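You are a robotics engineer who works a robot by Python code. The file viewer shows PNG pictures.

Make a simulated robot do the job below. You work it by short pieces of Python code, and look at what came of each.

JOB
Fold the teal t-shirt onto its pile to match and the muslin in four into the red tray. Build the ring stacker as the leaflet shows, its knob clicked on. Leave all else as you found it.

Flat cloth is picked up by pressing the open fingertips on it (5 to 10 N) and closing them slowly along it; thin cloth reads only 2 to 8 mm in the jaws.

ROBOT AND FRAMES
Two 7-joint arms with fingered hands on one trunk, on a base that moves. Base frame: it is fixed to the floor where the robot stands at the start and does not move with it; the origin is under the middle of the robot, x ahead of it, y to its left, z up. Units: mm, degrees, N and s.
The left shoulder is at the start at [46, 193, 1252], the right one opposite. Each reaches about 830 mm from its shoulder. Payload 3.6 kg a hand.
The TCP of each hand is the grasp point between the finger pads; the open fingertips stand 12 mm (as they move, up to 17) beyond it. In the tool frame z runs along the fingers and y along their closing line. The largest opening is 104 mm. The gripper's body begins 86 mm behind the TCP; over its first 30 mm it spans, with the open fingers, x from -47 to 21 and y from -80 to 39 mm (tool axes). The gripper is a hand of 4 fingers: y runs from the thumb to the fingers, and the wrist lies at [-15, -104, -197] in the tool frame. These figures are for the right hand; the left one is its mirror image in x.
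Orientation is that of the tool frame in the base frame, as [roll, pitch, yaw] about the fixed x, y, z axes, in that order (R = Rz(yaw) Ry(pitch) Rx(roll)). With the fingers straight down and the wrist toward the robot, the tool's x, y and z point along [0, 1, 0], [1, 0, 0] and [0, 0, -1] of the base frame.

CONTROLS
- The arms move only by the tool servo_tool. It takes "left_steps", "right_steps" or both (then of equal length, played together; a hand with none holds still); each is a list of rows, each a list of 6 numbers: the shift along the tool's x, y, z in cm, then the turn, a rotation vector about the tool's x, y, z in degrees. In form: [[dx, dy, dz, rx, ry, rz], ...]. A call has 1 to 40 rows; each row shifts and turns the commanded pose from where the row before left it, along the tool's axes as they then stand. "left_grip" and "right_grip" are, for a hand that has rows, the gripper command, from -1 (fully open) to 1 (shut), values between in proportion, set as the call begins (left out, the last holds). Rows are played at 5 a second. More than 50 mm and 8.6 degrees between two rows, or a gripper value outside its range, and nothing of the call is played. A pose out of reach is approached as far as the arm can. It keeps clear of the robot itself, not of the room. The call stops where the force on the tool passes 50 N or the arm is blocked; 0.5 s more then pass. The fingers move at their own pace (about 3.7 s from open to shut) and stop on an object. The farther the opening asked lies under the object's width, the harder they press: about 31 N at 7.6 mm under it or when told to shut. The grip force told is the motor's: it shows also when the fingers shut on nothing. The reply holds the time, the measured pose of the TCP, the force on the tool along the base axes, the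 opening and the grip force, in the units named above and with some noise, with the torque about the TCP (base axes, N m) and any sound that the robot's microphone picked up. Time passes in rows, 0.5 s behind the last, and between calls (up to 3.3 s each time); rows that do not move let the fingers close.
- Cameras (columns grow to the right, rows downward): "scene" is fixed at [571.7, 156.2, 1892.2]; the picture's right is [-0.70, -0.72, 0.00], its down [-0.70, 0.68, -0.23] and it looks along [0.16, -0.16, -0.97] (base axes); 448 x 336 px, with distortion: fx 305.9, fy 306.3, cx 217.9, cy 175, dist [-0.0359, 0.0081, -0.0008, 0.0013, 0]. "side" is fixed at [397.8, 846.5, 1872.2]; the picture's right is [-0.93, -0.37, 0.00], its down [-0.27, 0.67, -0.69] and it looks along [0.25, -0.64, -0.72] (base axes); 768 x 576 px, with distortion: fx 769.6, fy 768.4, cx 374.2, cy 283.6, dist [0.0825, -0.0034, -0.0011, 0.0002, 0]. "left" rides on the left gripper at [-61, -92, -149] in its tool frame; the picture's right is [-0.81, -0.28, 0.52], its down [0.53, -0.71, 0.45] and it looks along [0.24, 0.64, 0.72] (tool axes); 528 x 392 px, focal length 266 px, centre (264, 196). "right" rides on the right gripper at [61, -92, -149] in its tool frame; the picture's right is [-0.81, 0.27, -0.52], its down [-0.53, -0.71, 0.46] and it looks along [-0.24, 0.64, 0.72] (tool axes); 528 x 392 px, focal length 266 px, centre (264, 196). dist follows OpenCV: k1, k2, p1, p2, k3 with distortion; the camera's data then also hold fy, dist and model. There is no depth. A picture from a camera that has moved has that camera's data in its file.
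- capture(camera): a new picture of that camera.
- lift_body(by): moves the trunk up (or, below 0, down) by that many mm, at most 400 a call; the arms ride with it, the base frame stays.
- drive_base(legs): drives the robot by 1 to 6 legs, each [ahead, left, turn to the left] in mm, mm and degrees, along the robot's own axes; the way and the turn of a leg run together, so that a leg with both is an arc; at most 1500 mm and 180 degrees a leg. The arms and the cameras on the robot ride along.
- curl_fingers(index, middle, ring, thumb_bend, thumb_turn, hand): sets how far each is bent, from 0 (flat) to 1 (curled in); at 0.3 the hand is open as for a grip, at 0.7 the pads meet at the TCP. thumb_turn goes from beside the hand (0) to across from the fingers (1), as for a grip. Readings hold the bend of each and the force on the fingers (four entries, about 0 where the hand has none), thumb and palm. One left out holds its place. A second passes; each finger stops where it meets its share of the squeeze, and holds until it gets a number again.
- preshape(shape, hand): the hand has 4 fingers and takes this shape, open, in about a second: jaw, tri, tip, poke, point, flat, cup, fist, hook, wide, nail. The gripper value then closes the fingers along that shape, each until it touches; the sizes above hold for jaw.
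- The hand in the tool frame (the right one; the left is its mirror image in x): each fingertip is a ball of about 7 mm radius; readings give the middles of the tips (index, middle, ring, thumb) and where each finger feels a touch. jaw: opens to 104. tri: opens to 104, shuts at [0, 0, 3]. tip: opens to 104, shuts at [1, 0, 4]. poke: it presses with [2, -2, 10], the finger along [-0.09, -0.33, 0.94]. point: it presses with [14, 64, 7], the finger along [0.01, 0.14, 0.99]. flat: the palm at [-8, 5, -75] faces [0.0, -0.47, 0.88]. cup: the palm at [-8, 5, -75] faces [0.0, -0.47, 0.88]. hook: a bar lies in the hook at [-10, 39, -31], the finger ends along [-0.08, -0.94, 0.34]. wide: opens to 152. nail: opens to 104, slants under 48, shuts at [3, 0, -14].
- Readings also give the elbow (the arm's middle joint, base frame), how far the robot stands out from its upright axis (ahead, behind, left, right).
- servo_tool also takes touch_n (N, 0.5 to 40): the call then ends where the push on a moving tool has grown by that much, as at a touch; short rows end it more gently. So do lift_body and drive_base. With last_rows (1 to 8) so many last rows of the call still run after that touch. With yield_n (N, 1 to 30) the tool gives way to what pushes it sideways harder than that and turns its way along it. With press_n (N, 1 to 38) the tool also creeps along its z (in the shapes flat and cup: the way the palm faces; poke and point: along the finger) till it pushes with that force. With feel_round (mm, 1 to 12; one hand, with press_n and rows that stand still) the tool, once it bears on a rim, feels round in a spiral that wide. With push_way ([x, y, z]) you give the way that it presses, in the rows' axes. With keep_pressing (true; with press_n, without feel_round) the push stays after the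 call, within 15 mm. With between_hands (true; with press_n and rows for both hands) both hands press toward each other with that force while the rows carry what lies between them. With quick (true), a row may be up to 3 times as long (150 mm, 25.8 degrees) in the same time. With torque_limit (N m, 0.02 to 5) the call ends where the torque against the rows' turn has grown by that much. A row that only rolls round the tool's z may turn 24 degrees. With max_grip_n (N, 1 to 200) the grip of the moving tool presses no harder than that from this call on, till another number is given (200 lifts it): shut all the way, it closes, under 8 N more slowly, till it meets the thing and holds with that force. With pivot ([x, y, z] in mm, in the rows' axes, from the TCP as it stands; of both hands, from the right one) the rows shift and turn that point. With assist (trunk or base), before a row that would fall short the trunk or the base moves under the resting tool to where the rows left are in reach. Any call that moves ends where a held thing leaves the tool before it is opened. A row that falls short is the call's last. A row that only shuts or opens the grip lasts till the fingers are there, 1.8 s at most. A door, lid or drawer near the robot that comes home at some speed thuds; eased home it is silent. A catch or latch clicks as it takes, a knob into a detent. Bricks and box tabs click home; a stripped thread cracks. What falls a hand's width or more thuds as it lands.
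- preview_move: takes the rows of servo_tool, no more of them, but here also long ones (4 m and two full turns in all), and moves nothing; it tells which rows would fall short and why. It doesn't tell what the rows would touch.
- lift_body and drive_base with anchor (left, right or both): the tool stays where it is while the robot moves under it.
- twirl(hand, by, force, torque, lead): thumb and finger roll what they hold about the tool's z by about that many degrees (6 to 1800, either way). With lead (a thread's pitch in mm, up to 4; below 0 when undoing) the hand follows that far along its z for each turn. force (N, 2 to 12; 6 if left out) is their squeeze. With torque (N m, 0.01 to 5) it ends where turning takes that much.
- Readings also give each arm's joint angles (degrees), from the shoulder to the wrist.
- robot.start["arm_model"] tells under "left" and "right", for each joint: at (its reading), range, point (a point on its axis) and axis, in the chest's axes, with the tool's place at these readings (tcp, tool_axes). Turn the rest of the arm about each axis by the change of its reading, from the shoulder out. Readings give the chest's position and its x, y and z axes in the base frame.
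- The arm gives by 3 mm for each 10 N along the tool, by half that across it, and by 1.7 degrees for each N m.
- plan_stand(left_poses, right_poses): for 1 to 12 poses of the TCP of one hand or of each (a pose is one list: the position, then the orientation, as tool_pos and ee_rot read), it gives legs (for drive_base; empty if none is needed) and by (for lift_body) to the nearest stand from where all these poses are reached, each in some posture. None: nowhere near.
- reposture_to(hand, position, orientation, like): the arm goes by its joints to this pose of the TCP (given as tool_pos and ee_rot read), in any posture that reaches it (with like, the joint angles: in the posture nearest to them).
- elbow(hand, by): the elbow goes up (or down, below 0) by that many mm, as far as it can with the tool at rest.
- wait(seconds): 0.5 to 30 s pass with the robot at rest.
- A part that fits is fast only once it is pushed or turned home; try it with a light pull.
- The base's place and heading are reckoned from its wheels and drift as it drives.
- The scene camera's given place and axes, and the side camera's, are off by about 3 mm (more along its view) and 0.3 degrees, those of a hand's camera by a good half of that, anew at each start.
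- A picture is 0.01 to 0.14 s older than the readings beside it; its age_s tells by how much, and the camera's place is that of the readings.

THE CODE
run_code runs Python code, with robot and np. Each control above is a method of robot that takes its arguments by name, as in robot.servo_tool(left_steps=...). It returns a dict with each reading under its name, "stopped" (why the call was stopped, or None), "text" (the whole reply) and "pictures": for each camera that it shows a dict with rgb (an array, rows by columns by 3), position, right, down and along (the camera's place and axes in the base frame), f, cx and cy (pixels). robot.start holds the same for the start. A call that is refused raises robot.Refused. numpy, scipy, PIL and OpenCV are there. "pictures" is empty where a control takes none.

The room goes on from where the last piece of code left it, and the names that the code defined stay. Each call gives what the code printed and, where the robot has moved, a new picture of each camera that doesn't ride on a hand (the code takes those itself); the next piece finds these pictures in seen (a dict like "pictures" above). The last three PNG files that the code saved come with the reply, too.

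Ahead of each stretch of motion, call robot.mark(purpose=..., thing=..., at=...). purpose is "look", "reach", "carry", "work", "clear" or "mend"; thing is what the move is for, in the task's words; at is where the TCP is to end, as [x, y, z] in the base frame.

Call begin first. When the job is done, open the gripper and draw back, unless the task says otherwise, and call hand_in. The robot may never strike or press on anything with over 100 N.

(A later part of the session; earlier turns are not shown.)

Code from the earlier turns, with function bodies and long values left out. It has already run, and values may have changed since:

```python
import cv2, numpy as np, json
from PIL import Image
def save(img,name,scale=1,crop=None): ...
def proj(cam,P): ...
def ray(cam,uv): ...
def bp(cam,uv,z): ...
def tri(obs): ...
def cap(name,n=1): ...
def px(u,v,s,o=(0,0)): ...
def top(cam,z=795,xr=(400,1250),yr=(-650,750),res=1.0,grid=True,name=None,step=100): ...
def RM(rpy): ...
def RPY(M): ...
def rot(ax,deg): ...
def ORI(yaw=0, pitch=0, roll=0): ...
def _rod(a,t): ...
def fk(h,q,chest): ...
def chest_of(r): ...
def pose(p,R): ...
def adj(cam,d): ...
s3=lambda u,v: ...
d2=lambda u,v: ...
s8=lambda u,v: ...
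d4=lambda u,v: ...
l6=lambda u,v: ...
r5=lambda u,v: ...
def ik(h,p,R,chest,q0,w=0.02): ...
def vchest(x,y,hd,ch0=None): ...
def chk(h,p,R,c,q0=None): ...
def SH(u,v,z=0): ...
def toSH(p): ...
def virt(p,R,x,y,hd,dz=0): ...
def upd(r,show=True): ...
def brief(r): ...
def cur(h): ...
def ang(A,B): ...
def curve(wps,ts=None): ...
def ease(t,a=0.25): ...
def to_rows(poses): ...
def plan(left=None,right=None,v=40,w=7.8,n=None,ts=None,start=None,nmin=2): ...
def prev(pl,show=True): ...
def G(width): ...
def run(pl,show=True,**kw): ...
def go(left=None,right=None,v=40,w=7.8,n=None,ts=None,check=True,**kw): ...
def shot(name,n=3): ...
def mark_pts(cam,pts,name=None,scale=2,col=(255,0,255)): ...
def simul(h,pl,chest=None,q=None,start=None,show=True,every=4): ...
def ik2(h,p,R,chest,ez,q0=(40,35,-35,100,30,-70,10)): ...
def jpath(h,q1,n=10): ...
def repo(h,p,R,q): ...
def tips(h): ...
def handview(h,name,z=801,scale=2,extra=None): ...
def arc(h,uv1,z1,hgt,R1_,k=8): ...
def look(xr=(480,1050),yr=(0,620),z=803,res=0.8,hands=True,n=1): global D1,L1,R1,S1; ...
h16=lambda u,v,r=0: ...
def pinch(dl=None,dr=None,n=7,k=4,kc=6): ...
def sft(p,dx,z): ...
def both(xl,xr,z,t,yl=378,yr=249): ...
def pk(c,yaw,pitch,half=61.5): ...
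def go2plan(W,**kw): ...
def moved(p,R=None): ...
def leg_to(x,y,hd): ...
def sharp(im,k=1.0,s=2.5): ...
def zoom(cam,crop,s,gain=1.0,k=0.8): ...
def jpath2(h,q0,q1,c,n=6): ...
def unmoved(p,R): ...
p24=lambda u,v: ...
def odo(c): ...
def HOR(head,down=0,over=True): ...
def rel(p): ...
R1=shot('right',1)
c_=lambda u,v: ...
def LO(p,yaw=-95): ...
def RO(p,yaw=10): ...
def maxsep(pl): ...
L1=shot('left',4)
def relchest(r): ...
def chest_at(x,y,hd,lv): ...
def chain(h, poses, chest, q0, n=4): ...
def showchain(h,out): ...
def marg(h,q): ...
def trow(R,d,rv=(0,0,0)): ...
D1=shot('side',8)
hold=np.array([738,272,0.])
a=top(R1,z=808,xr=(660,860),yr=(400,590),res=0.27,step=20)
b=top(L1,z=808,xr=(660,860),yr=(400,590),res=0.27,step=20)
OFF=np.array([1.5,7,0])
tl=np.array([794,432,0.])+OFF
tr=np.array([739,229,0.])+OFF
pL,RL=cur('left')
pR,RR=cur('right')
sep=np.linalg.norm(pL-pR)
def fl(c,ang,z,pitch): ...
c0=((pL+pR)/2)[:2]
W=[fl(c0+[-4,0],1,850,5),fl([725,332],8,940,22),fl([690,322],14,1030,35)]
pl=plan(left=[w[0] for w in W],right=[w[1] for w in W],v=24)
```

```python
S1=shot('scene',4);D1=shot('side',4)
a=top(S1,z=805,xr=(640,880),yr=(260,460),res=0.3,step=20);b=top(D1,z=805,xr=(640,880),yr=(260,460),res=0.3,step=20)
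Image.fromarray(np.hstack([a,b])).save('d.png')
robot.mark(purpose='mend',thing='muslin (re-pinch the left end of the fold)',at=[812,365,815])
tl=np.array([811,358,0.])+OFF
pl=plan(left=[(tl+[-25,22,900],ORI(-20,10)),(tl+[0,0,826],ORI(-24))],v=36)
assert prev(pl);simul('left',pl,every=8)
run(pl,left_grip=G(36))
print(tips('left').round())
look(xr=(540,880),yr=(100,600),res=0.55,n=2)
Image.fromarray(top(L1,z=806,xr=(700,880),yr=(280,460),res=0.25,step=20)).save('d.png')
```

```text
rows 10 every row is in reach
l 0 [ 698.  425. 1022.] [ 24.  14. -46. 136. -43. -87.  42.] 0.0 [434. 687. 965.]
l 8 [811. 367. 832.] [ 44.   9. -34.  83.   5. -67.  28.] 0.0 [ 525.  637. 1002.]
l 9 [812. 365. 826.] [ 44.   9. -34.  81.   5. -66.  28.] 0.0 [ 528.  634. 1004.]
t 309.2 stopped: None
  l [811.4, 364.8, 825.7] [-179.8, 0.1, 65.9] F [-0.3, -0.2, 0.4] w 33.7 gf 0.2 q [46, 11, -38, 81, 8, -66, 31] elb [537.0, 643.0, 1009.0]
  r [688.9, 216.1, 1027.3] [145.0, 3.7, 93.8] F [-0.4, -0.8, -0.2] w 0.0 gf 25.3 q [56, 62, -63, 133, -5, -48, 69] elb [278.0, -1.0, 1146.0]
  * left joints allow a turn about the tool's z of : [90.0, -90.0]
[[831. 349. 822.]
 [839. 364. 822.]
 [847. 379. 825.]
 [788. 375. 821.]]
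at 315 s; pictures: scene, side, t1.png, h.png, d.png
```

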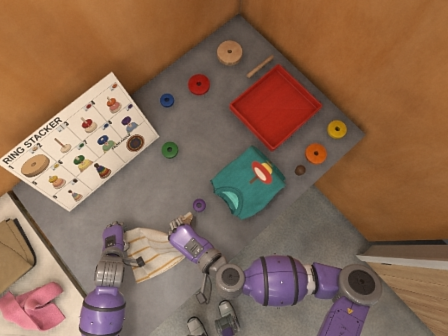

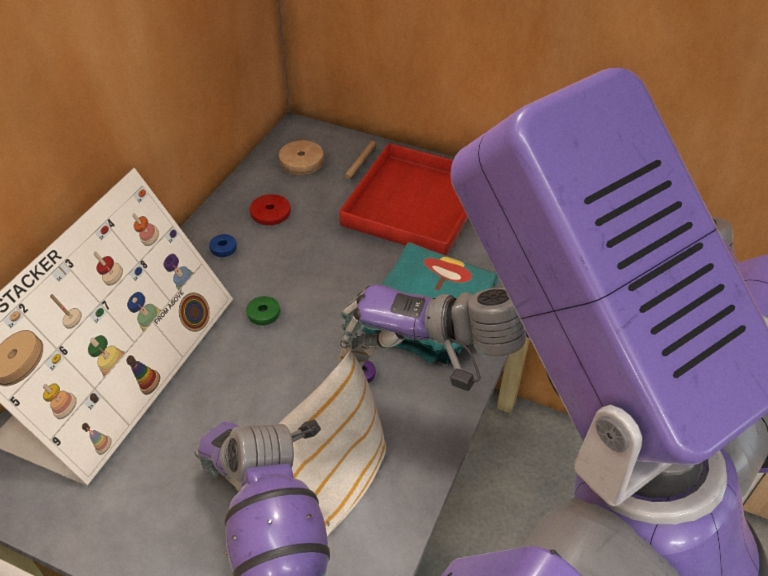

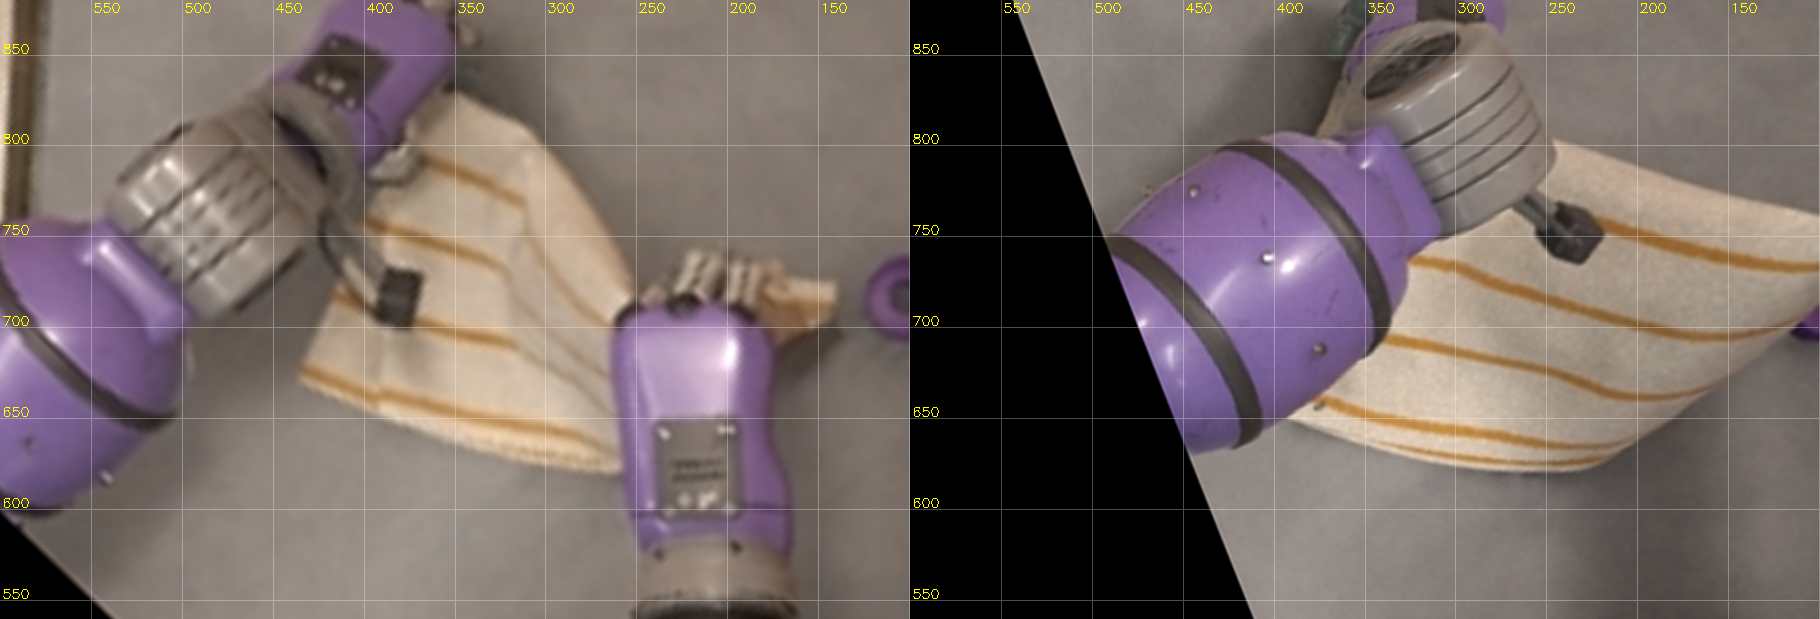

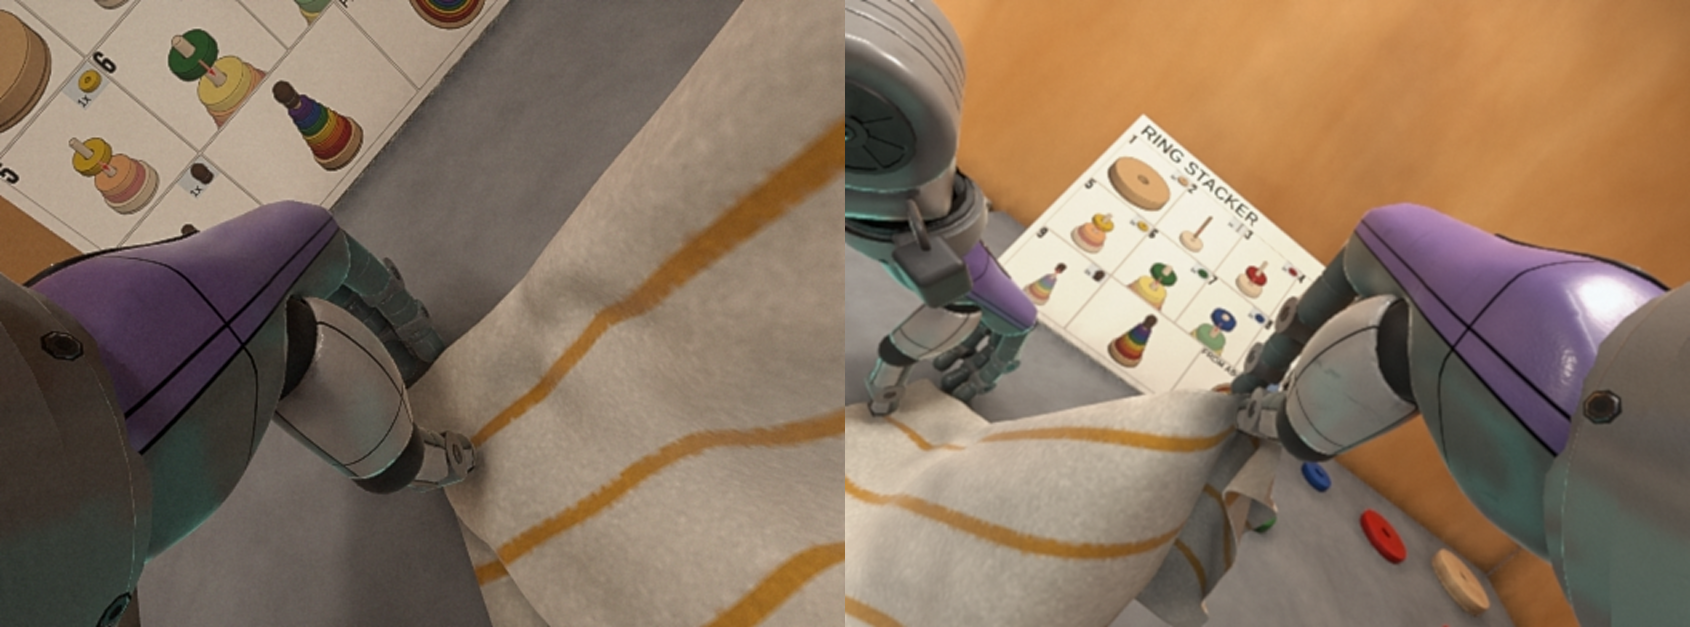

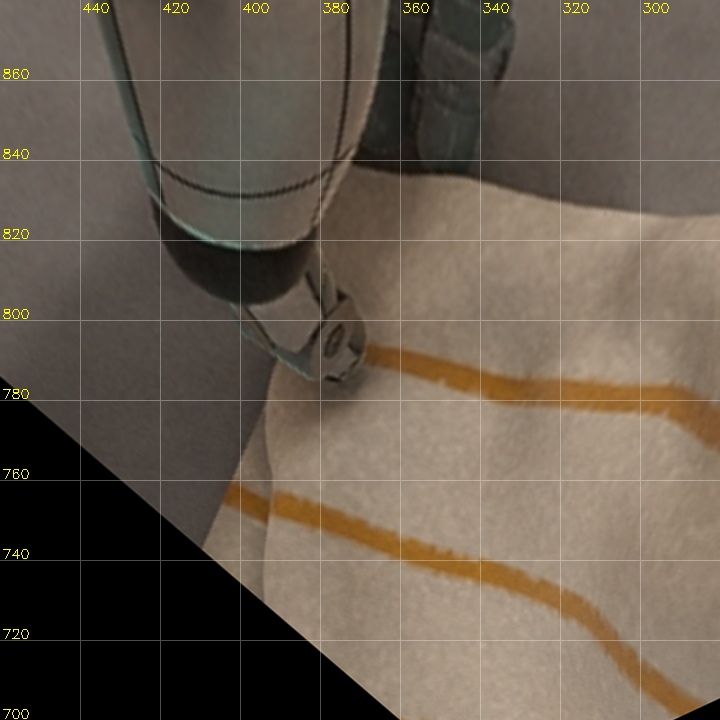

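```python
pL,RL=cur('left')
pinch(dl=RL.T@np.array([-1,-6,-11.]),n=7,k=3,kc=6)
pL,RL=cur('left');pR,RR=cur('right')
print(np.linalg.norm(pL-pR))
pl=plan(left=[(pL+[-6,10,35],ORI(-22,6)),([775,400,890],ORI(-17,16))],v=20)
assert prev(pl)
run(pl)
print(np.linalg.norm(cur('left')[0]-cur('right')[0]))
look(xr=(540,880),yr=(100,600),res=0.55,n=2)
```

```text
t 320.6 stopped: None
  l [810.4, 358.3, 812.3] [-179.8, 0.2, 65.9] F [-0.4, 0.2, 7.0] w 36.2 gf 0.1 q [46, 10, -39, 78, 7, -63, 32] elb [535.0, 636.0, 1008.0]
  r [688.4, 216.5, 1027.1] [145.0, 3.6, 93.9] F [-0.1, -0.9, -0.2] w 0.0 gf 24.4 q [56, 62, -63, 133, -5, -48, 69] elb [278.0, -1.0, 1145.0]
  * left_mean force : [-0.41, 0.46, 6.78]
  * right_mean force : [-0.23, -0.76, -0.23]
  * left joints allow a turn about the tool's z of : [80.0, -80.0]
t 324.4 stopped: None
  l [810.6, 358.5, 811.6] [180.0, 0.1, 65.9] F [-1.0, 0.7, 6.0] w 0.0 gf 25.3 q [46, 10, -39, 78, 6, -63, 32] elb [535.0, 636.0, 1007.0]
  r [688.0, 216.7, 1027.4] [145.0, 3.7, 93.8] F [-0.2, -0.6, -0.3] w 0.0 gf 25.0 q [56, 62, -63, 133, -5, -48, 69] elb [278.0, -1.0, 1145.0]
  * left_mean force : [-0.67, 0.82, 6.48]
  * right_mean force : [-0.15, -0.75, -0.42]
  * left joints allow a turn about the tool's z of : [80.0, -80.0]
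285.84548273499104
rows 7 every row is in reach
t 327.3 stopped: None
  l [774.9, 400.2, 886.5] [164.0, 0.0, 73.1] F [-0.4, -0.6, 0.2] w 0.0 gf 24.7 q [33, 18, -38, 108, -11, -69, 45] elb [484.0, 701.0, 983.0]
  r [688.4, 216.4, 1027.2] [145.0, 3.7, 93.8] F [-0.3, -0.7, -0.2] w 0.0 gf 24.9 q [56, 62, -63, 133, -5, -48, 69] elb [278.0, -1.0, 1146.0]
  * left joints allow a turn about the tool's z of : [240.0, -90.0]
247.10560495464284
at 333 s; pictures: scene, side, t1.png, h.png
```

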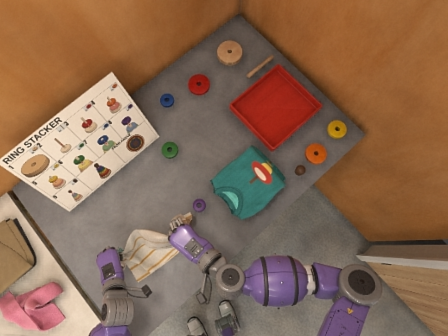

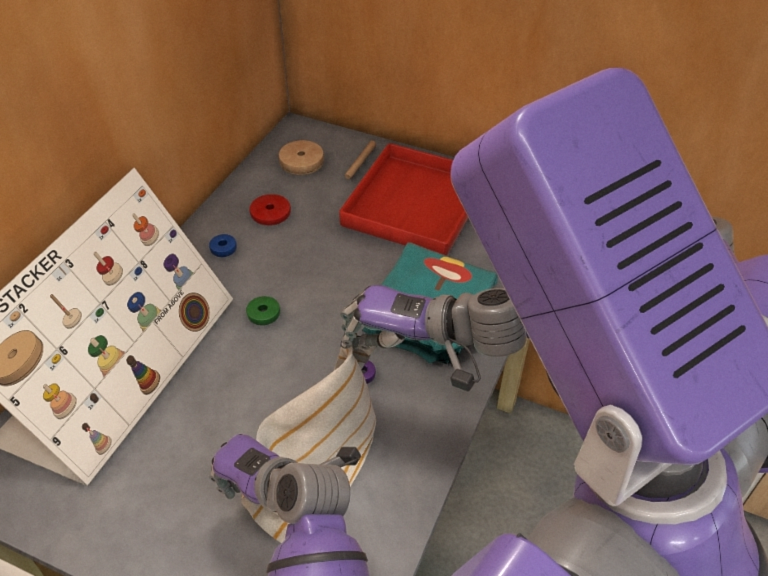

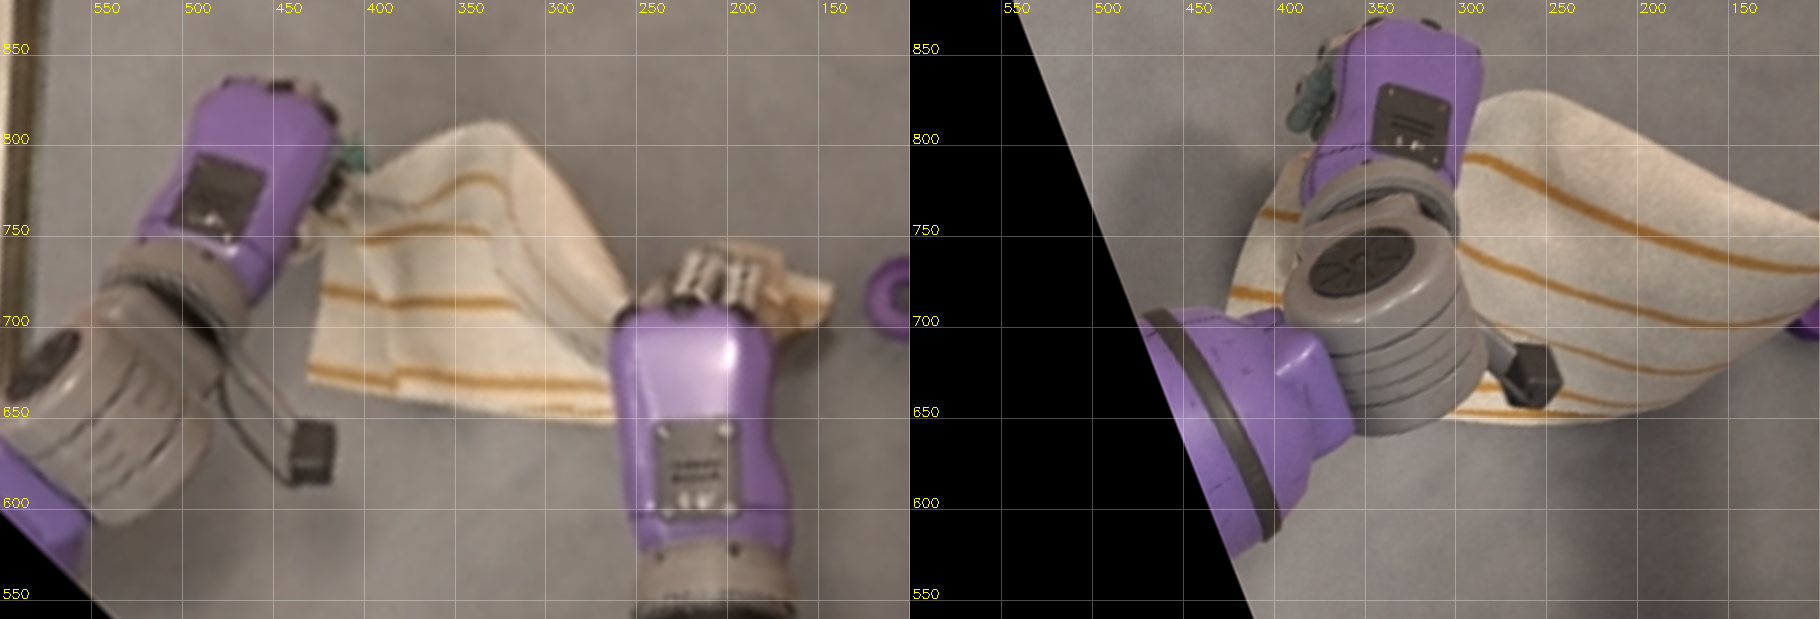

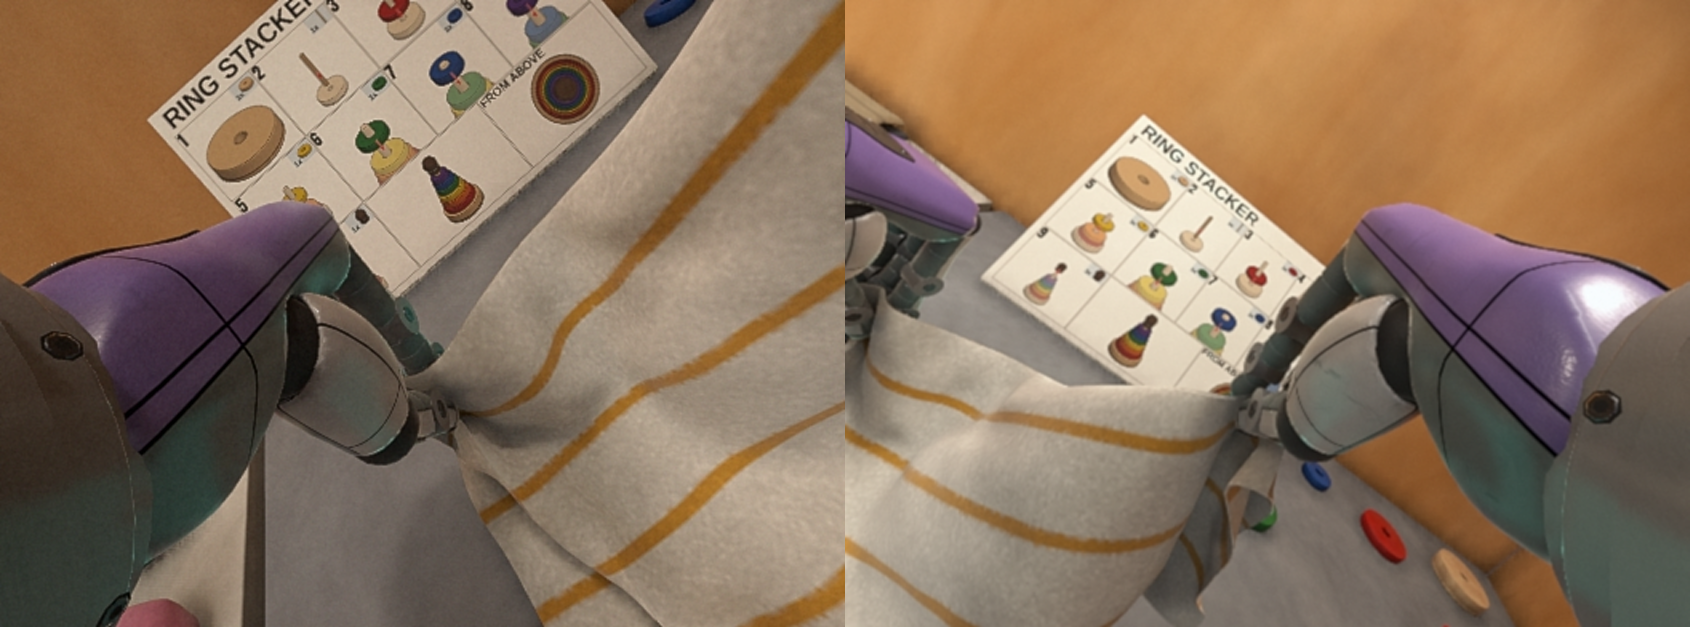

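```python
robot.mark(purpose='mend',thing='muslin (hang it straight from its fold)',at=[738,510,1015])
pL,RL=cur('left');pR,RR=cur('right')
RLh=rot([0,1,0],-32)@ORI(-2);RRh=rot([0,1,0],-32)@ORI(4)
pl=plan(left=[([752,465,955],ORI(-8,25)),([738,510,1015],RLh)],right=[([712,218,1027],RR),([738,220,1027],RRh)],v=24,ts=[0,1,2])
assert prev(pl);simul('left',pl,every=8)
run(pl)
print(np.linalg.norm(cur('left')[0]-cur('right')[0]))
look(xr=(540,880),yr=(100,600),res=0.55,n=2)
```

```text
rows 11 every row is in reach
l 0 [774. 403. 890.] [ 32.  19. -38. 109. -12. -69.  46.] 0.0 [483. 703. 983.]
l 8 [ 740.  503. 1005.] [ 22.  26. -33. 138. -29. -84.  49.] 0.0 [443. 757. 983.]
l 10 [ 738.  510. 1015.] [ 21.  26. -32. 139. -30. -85.  49.] 0.0 [443. 758. 984.]
t 337.4 stopped: None
  l [738.0, 510.2, 1014.8] [148.2, -1.3, 88.2] F [-1.1, -1.3, -0.2] w 0.0 gf 25.0 q [22, 27, -33, 140, -30, -86, 49] elb [446.0, 760.0, 985.0]
  r [738.4, 219.7, 1026.9] [148.2, 2.3, 93.3] F [-0.5, -0.6, 0.1] w 0.0 gf 25.0 q [63, 54, -65, 123, 6, -49, 63] elb [325.0, 12.0, 1137.0]
  * left joints allow a turn about the tool's z of : [320.0, -90.0]
  * right joints allow a turn about the tool's z of : [120.0, -40.0]
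290.7521625027061
at 338 s; pictures: scene, side, t1.png, h.png
```

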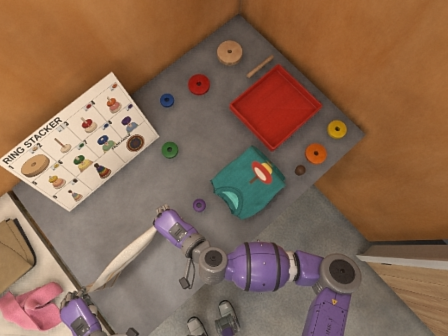

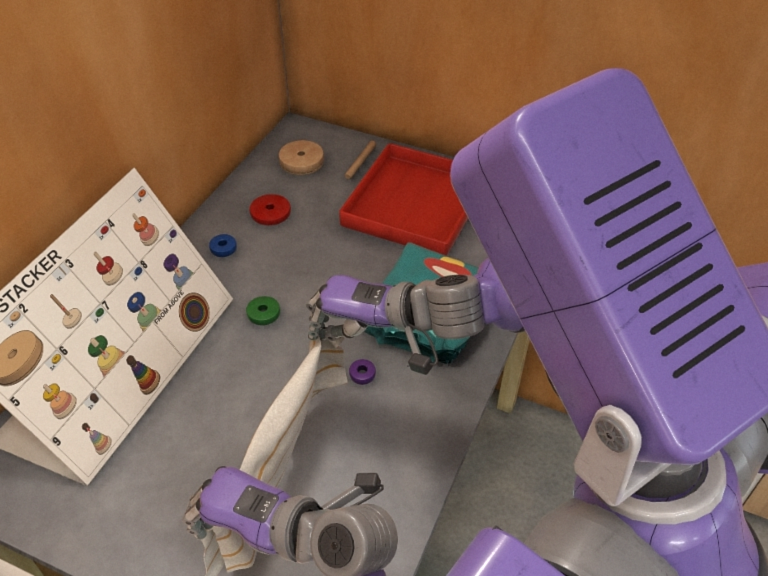

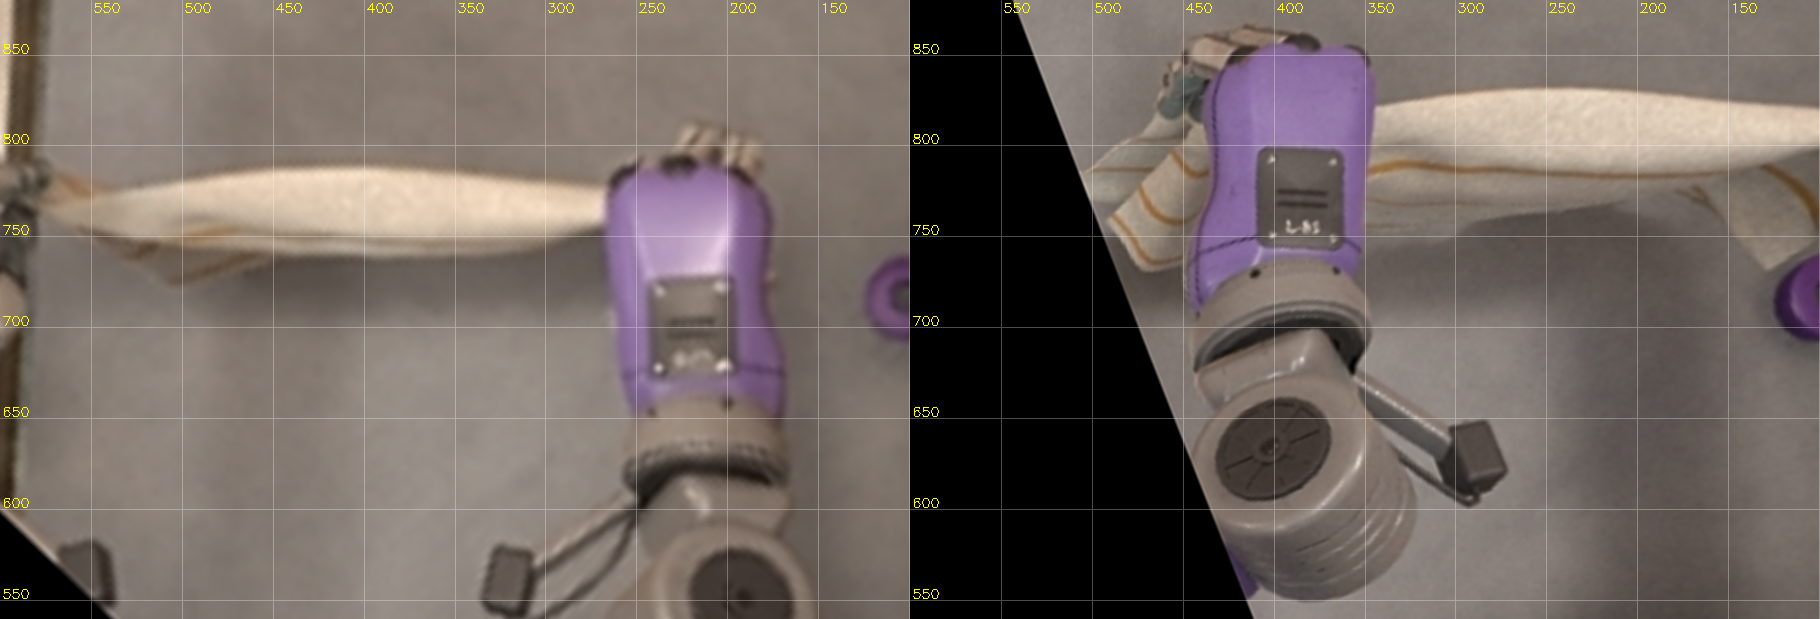

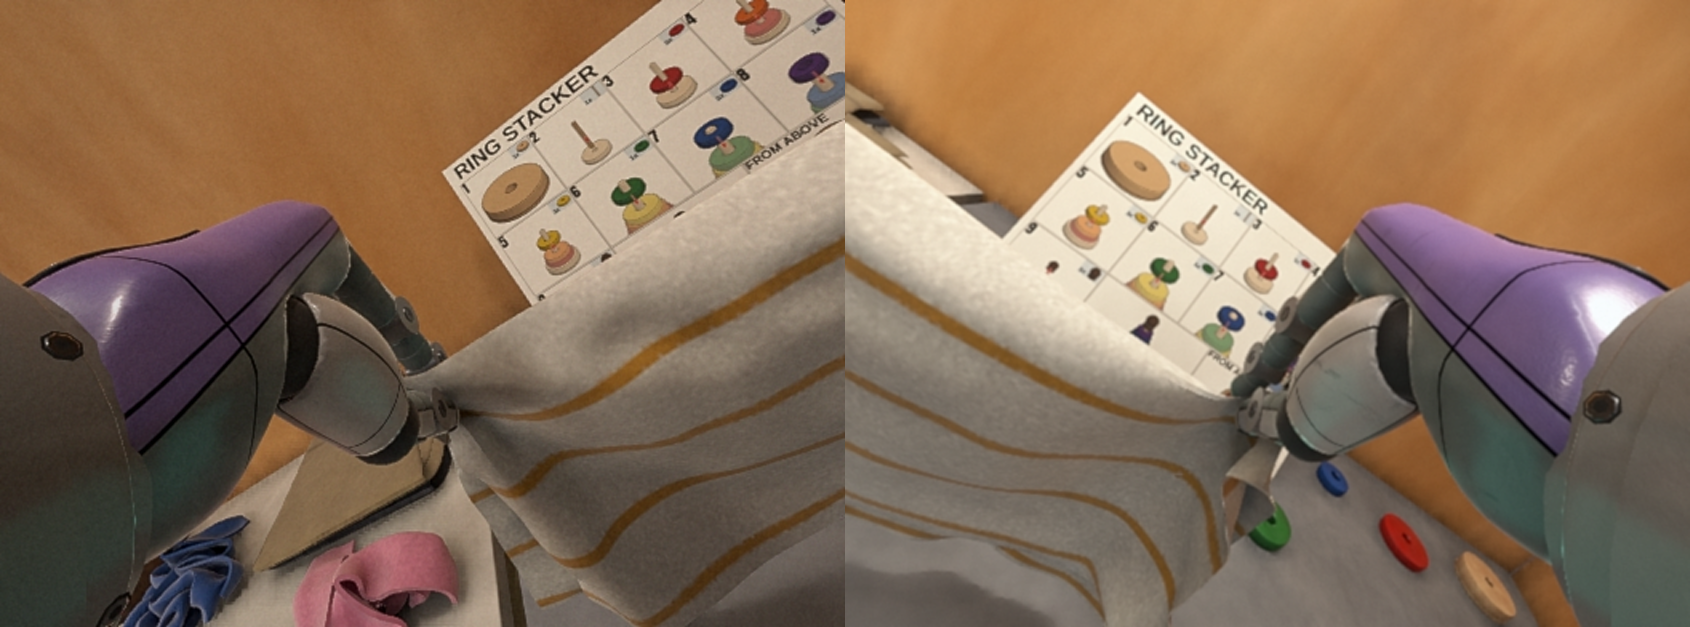

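```python
pL,RL=cur('left')
r=upd(robot.servo_tool(left_steps=[trow(RL,[0,3,0])]*7,touch_n=1.5))
print(np.linalg.norm(cur('left')[0]-cur('right')[0]))
look(xr=(540,880),yr=(100,600),res=0.55,n=3)
Image.fromarray(np.hstack([zoom(D1,(170,300,390,576),4),cv2.resize(zoom(S1,(60,190,200,330),8),(1104,1104))])).save('d.png')
```

```text
t 340.1 stopped: stopped in row 7 (left hand): the force on the tool changed by as much as was asked; the commanded pose now lies on the row's line, as far along as the tool got
  l [738.1, 524.4, 1015.1] [148.2, -1.3, 88.2] F [-1.4, -2.8, -0.2] w 0.0 gf 25.3 q [20, 29, -30, 141, -28, -85, 50] elb [441.0, 774.0, 989.0]
  r [738.1, 220.5, 1027.0] [148.2, 2.3, 93.3] F [-0.3, 0.7, -0.3] w 0.0 gf 25.0 q [63, 54, -65, 123, 6, -49, 63] elb [325.0, 12.0, 1136.0]
  * left joints allow a turn about the tool's z of : [320.0, -90.0]
  * stopped in row 7 (left hand) : the force on the tool changed by as much as was asked; the commanded pose now lies on the row's line, as far along as the tool got
304.1328985821823
at 341 s; pictures: scene, side, t1.png, h.png, d.png
```

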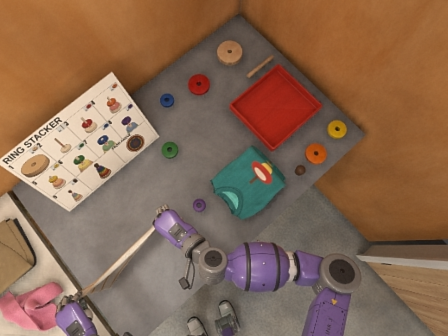

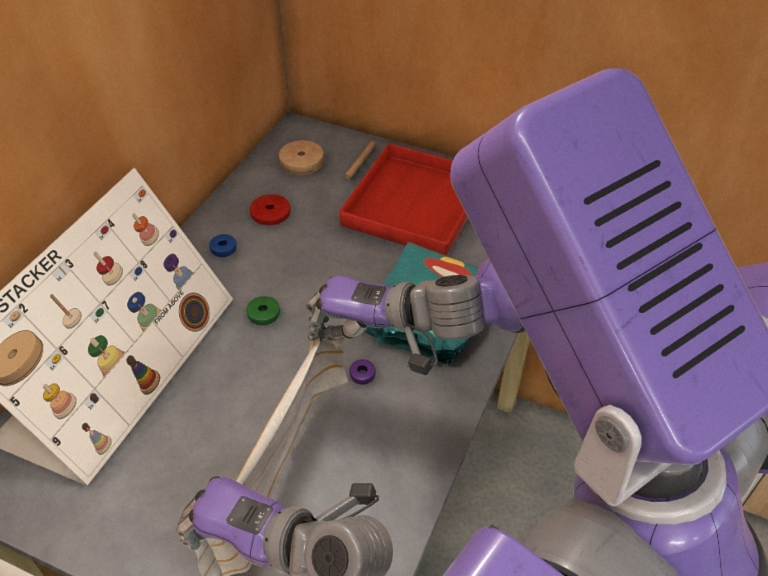

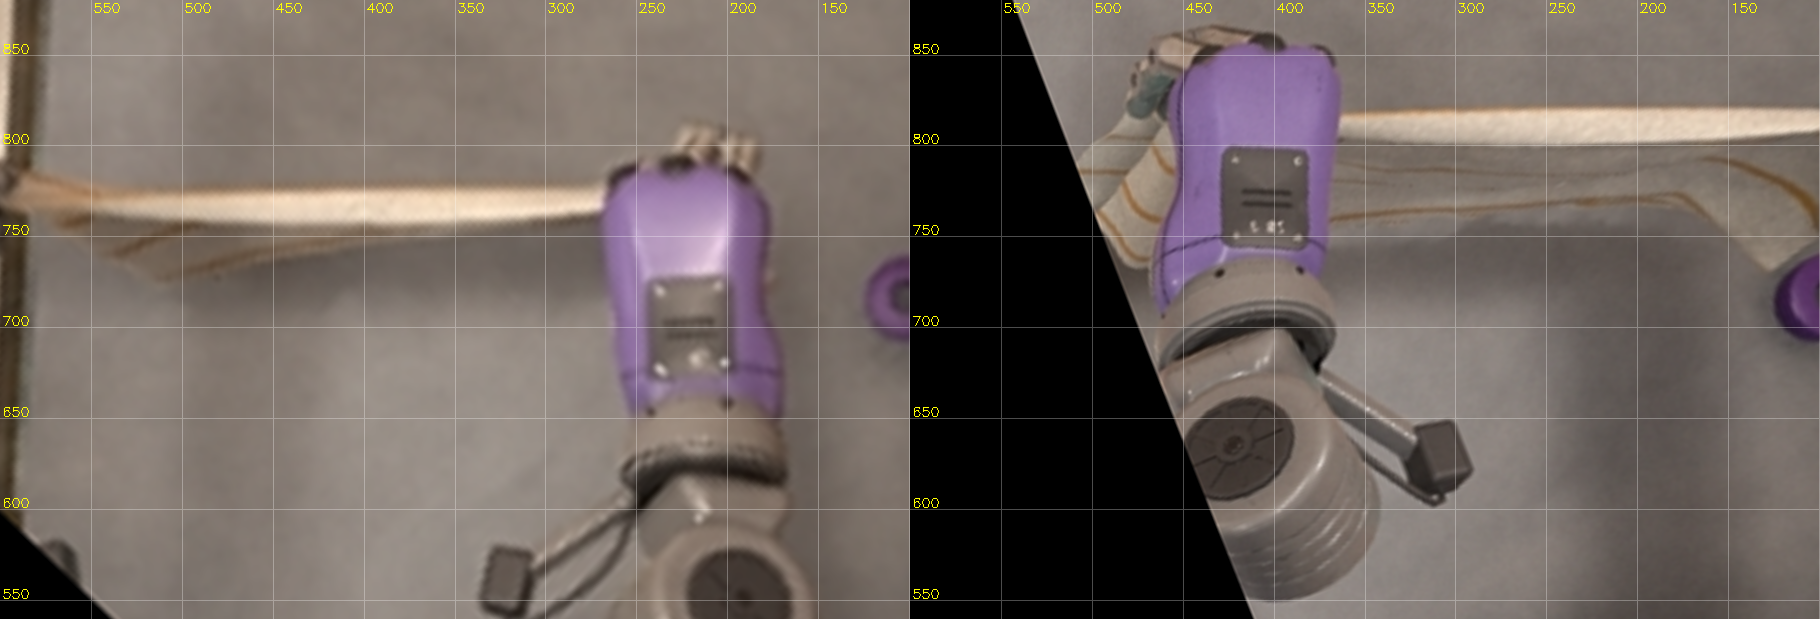

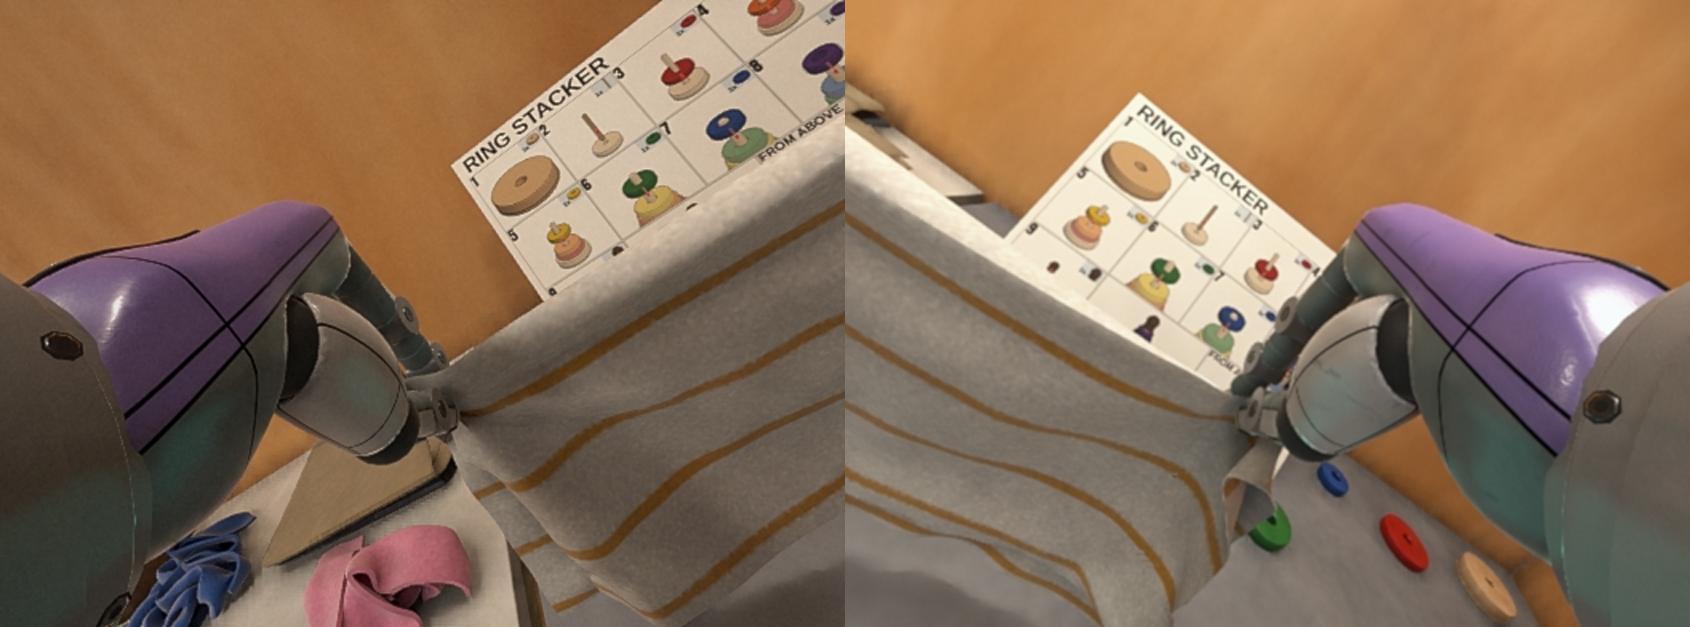

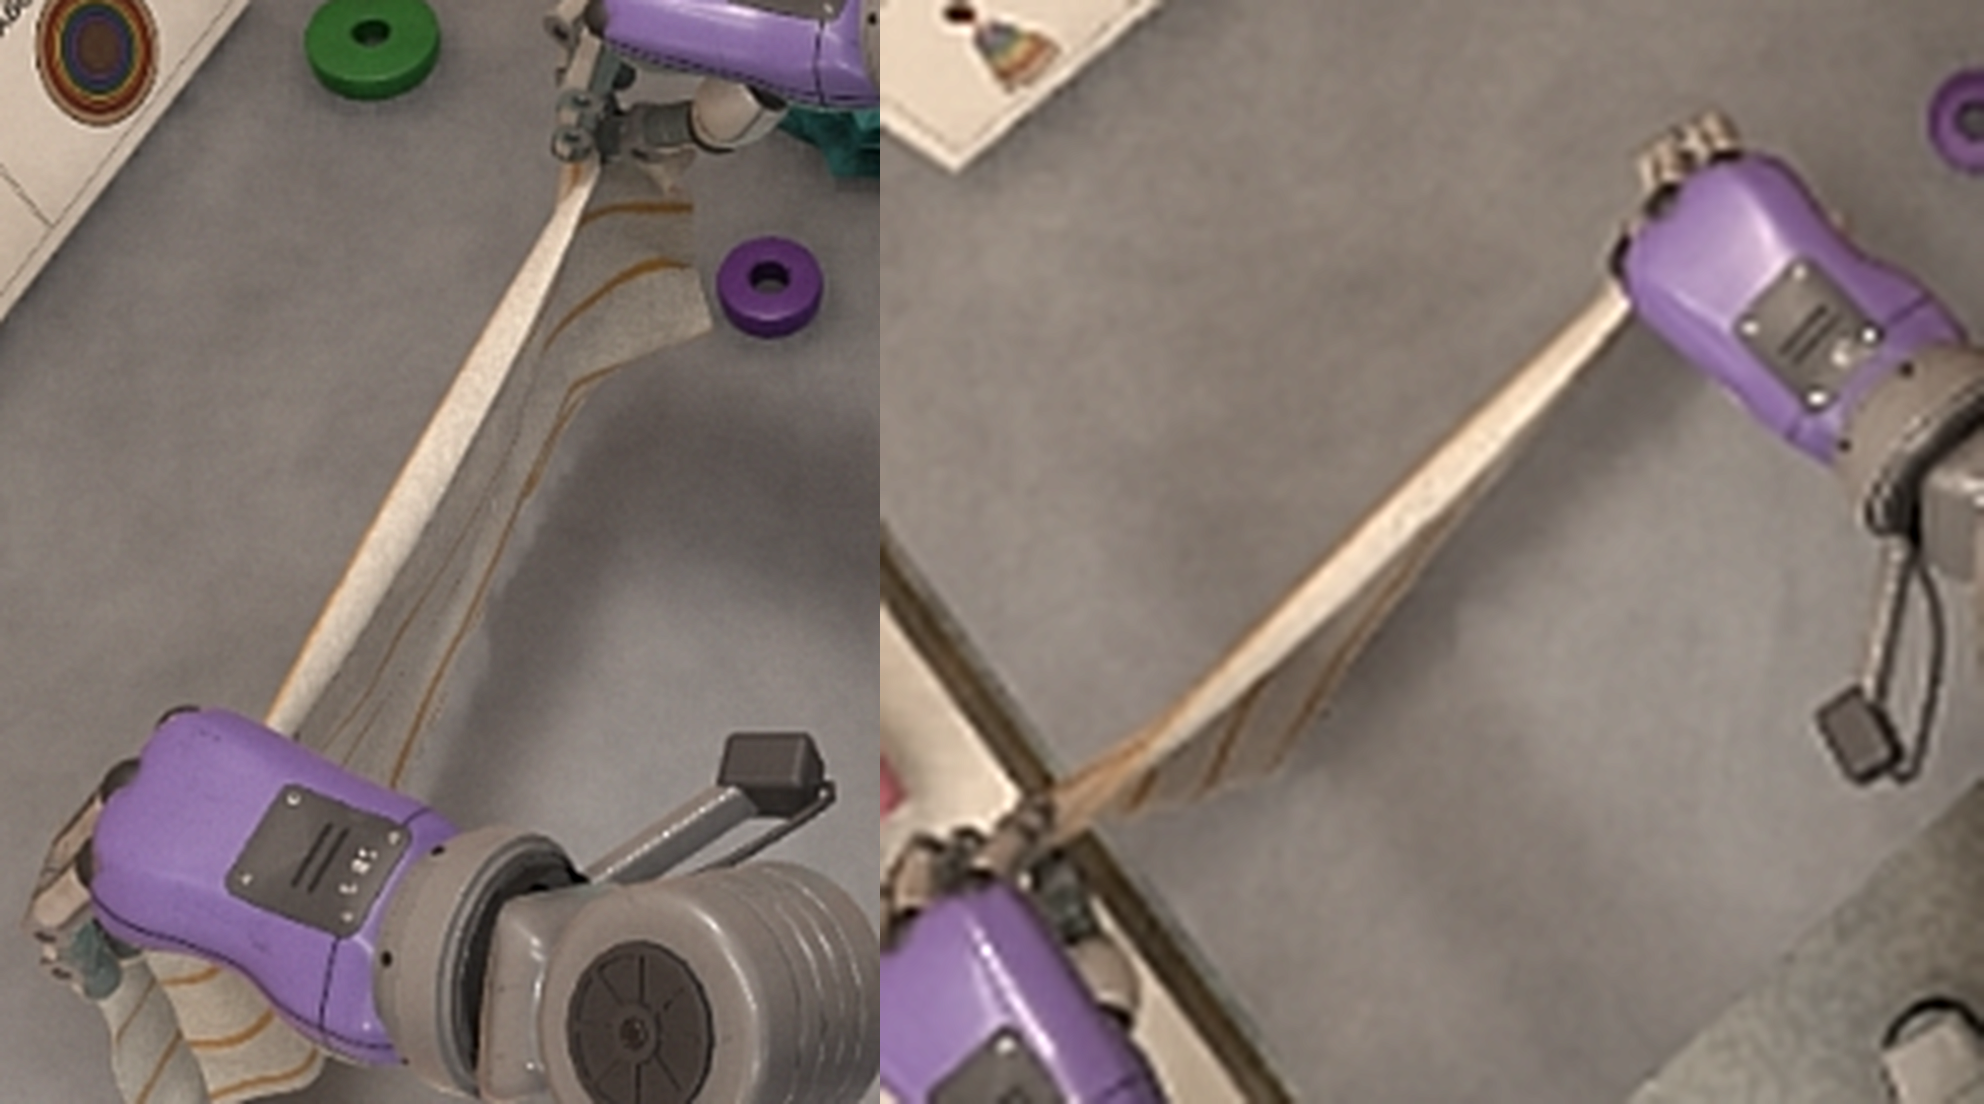

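```python
Image.fromarray(np.hstack([zoom(L1,(270,250,450,392),6,1.5),zoom(R1,(130,250,310,392),6,1.3)])).save('d.png')
for z in (840,855,870):
    print(z,'crest L',bp(L1,h16(650,617,0),z).round(),'scene',(bp(S1,px(1275-880,773,7.886,(60,190)),z)+OFF).round(),'flap corner',bp(L1,h16(592,578,0),z).round(),'far corner',bp(L1,h16(556,611,0),z).round())
for z in (840,855,870):
    print(z,'right corner side',(bp(D1,px(712,328,4,(170,300)),z)+OFF).round(),'kink',(bp(D1,px(575,385,4,(170,300)),z)+OFF).round(),bp(R1,h16(1083,562,1),z).round())
```

```text
840 crest L [735. 509. 840.] scene [720. 507. 840.] flap corner [767. 531. 840.] far corner [758. 559. 840.]
855 crest L [725. 507. 855.] scene [718. 502. 855.] flap corner [755. 527. 855.] far corner [747. 553. 855.]
870 crest L [716. 504. 870.] scene [716. 497. 870.] flap corner [744. 523. 870.] far corner [737. 548. 870.]
840 right corner side [721. 160. 840.] kink [761. 206. 840.] [781. 221. 840.]
855 right corner side [716. 170. 855.] kink [756. 216. 855.] [769. 225. 855.]
870 right corner side [711. 180. 870.] kink [751. 225. 870.] [758. 228. 870.]
at 341 s; pictures: none, as the robot has not moved
```

```python
th=66;e_=np.array([np.cos(np.radians(th)),np.sin(np.radians(th)),0]);n_=np.array([e_[1],-e_[0],0])
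Fc=np.array([830,316,0.])
def lay(s,z,pitch,dz=6,drift=0,ang=th):
    e=np.array([np.cos(np.radians(ang)),np.sin(np.radians(ang)),0]);c=Fc-s*n_+drift*e_
    M=rot([0,0,1],ang-90)@rot([0,1,0],-pitch)
    return (c+161*e+[0,0,z-dz],M@ORI(-2)),(c-140*e+[0,0,z+dz],M@ORI(4))
W=[lay(168,985,26,drift=12,ang=70),lay(150,950,22,drift=9,ang=67),lay(75,880,14,dz=3,drift=4),lay(0,821,8,dz=0)]
pl=plan(left=[w[0] for w in W],right=[w[1] for w in W],v=22)
print(prev(pl),maxsep(pl));simul('left',pl);simul('right',pl)
```

```text
rows 24 every row is in reach
True 303.74240085195447
l 0 [ 738.  525. 1015.] [ 20.  30. -30. 141. -27. -84.  50.] 0.0 [441. 777. 990.]
l 4 [ 737.  540. 1009.] [ 16.  38. -24. 143. -15. -77.  50.] 0.0 [ 438.  822. 1014.]
l 8 [737. 546. 975.] [ 11.  50. -20. 138.   0. -59.  50.] 0.0 [ 438.  875. 1058.]
l 12 [785. 520. 916.] [ 25.  44. -29. 120.   9. -55.  41.] 0.0 [ 478.  836. 1040.]
l 16 [840. 492. 867.] [ 37.  36. -35. 100.  15. -52.  34.] 0.0 [ 521.  783. 1030.]
l 20 [885. 468. 829.] [ 47.  28. -39.  80.  20. -47.  27.] 0.0 [ 555.  731. 1033.]
l 23 [895. 463. 821.] [ 49.  26. -40.  74.  21. -45.  25.] 0.0 [ 563.  717. 1036.]
r 0 [ 735.  222. 1027.] [ 63.  54. -65. 124.   5. -49.  63.] 0.0 [ 324.   12. 1136.]
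r 4 [ 679.  246. 1022.] [ 57.  54. -65. 137.  -2. -68.  68.] 0.0 [ 313.   19. 1118.]
r 8 [634. 264. 991.] [ 50.  45. -69. 141. -14. -91.  73.] 0.0 [ 323.   53. 1072.]
r 12 [663. 244. 924.] [ 50.  43. -68. 127.  -8. -82.  75.] 0.0 [ 328.   60. 1065.]
r 16 [718. 216. 871.] [ 54.  38. -66. 108.   1. -70.  72.] 0.0 [ 354.   72. 1065.]
r 20 [762. 193. 830.] [ 57.  33. -67.  89.   8. -59.  68.] 0.0 [ 384.   90. 1064.]
r 23 [773. 188. 821.] [ 58.  31. -67.  85.   9. -57.  66.] 0.0 [ 392.   96. 1065.]
at 341 s; pictures: scene, side
```

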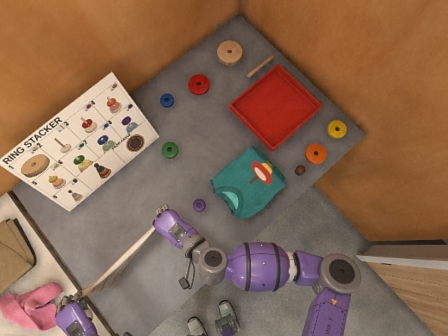

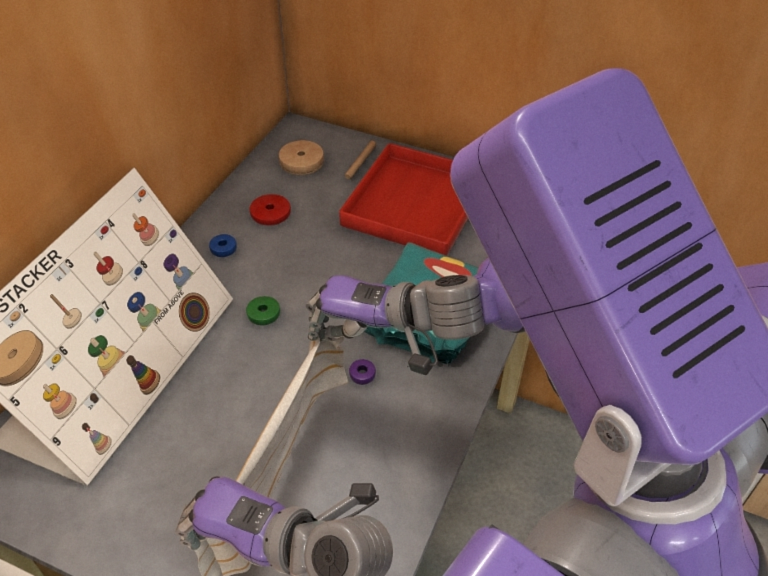

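```python
W=[lay(152,985,31,drift=8,ang=70),lay(138,950,28,drift=7,ang=67),lay(68,880,18,dz=3,drift=3),lay(0,822,8,dz=0)]
pl=plan(left=[w[0] for w in W],right=[w[1] for w in W],v=20)
assert prev(pl);print(maxsep(pl));simul('left',pl,every=6)
robot.mark(purpose='mend',thing='muslin (lay the evened half down)',at=[895,463,822])
run(pl)
look(xr=(540,980),yr=(80,600),res=0.58,n=3)
```

```text
rows 26 every row is in reach
303.7649642232615
l 0 [ 738.  525. 1015.] [ 20.  29. -30. 141. -27. -84.  50.] 0.0 [441. 776. 990.]
l 6 [743. 536. 999.] [ 14.  42. -24. 141. -14. -68.  52.] 0.0 [ 434.  840. 1026.]
l 12 [781. 521. 930.] [ 20.  46. -28. 123.  -1. -49.  48.] 0.0 [ 462.  848. 1043.]
l 18 [850. 485. 862.] [ 39.  36. -39.  97.  13. -47.  37.] 0.0 [ 527.  781. 1033.]
l 24 [895. 464. 823.] [ 51.  28. -44.  75.  22. -45.  28.] 0.0 [ 568.  724. 1042.]
l 25 [895. 463. 822.] [ 51.  28. -44.  75.  22. -45.  28.] 0.0 [ 569.  722. 1042.]
t 346.2 stopped: None
  l [896.1, 462.2, 822.3] [171.6, -0.4, 64.1] F [-0.6, -1.0, 0.6] w 0.0 gf 25.5 q [51, 28, -44, 75, 22, -44, 28] elb [568.0, 722.0, 1042.0]
  r [773.3, 188.4, 822.9] [171.7, 0.3, 69.8] F [-0.2, 0.3, 0.1] w 0.0 gf 24.7 q [58, 31, -66, 85, 9, -57, 66] elb [390.0, 97.0, 1063.0]
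  * left joints allow a turn about the tool's z of : [70.0, -100.0]
  * right joints allow a turn about the tool's z of : [100.0, -40.0]
at 346 s; pictures: scene, side, t1.png, h.png
```

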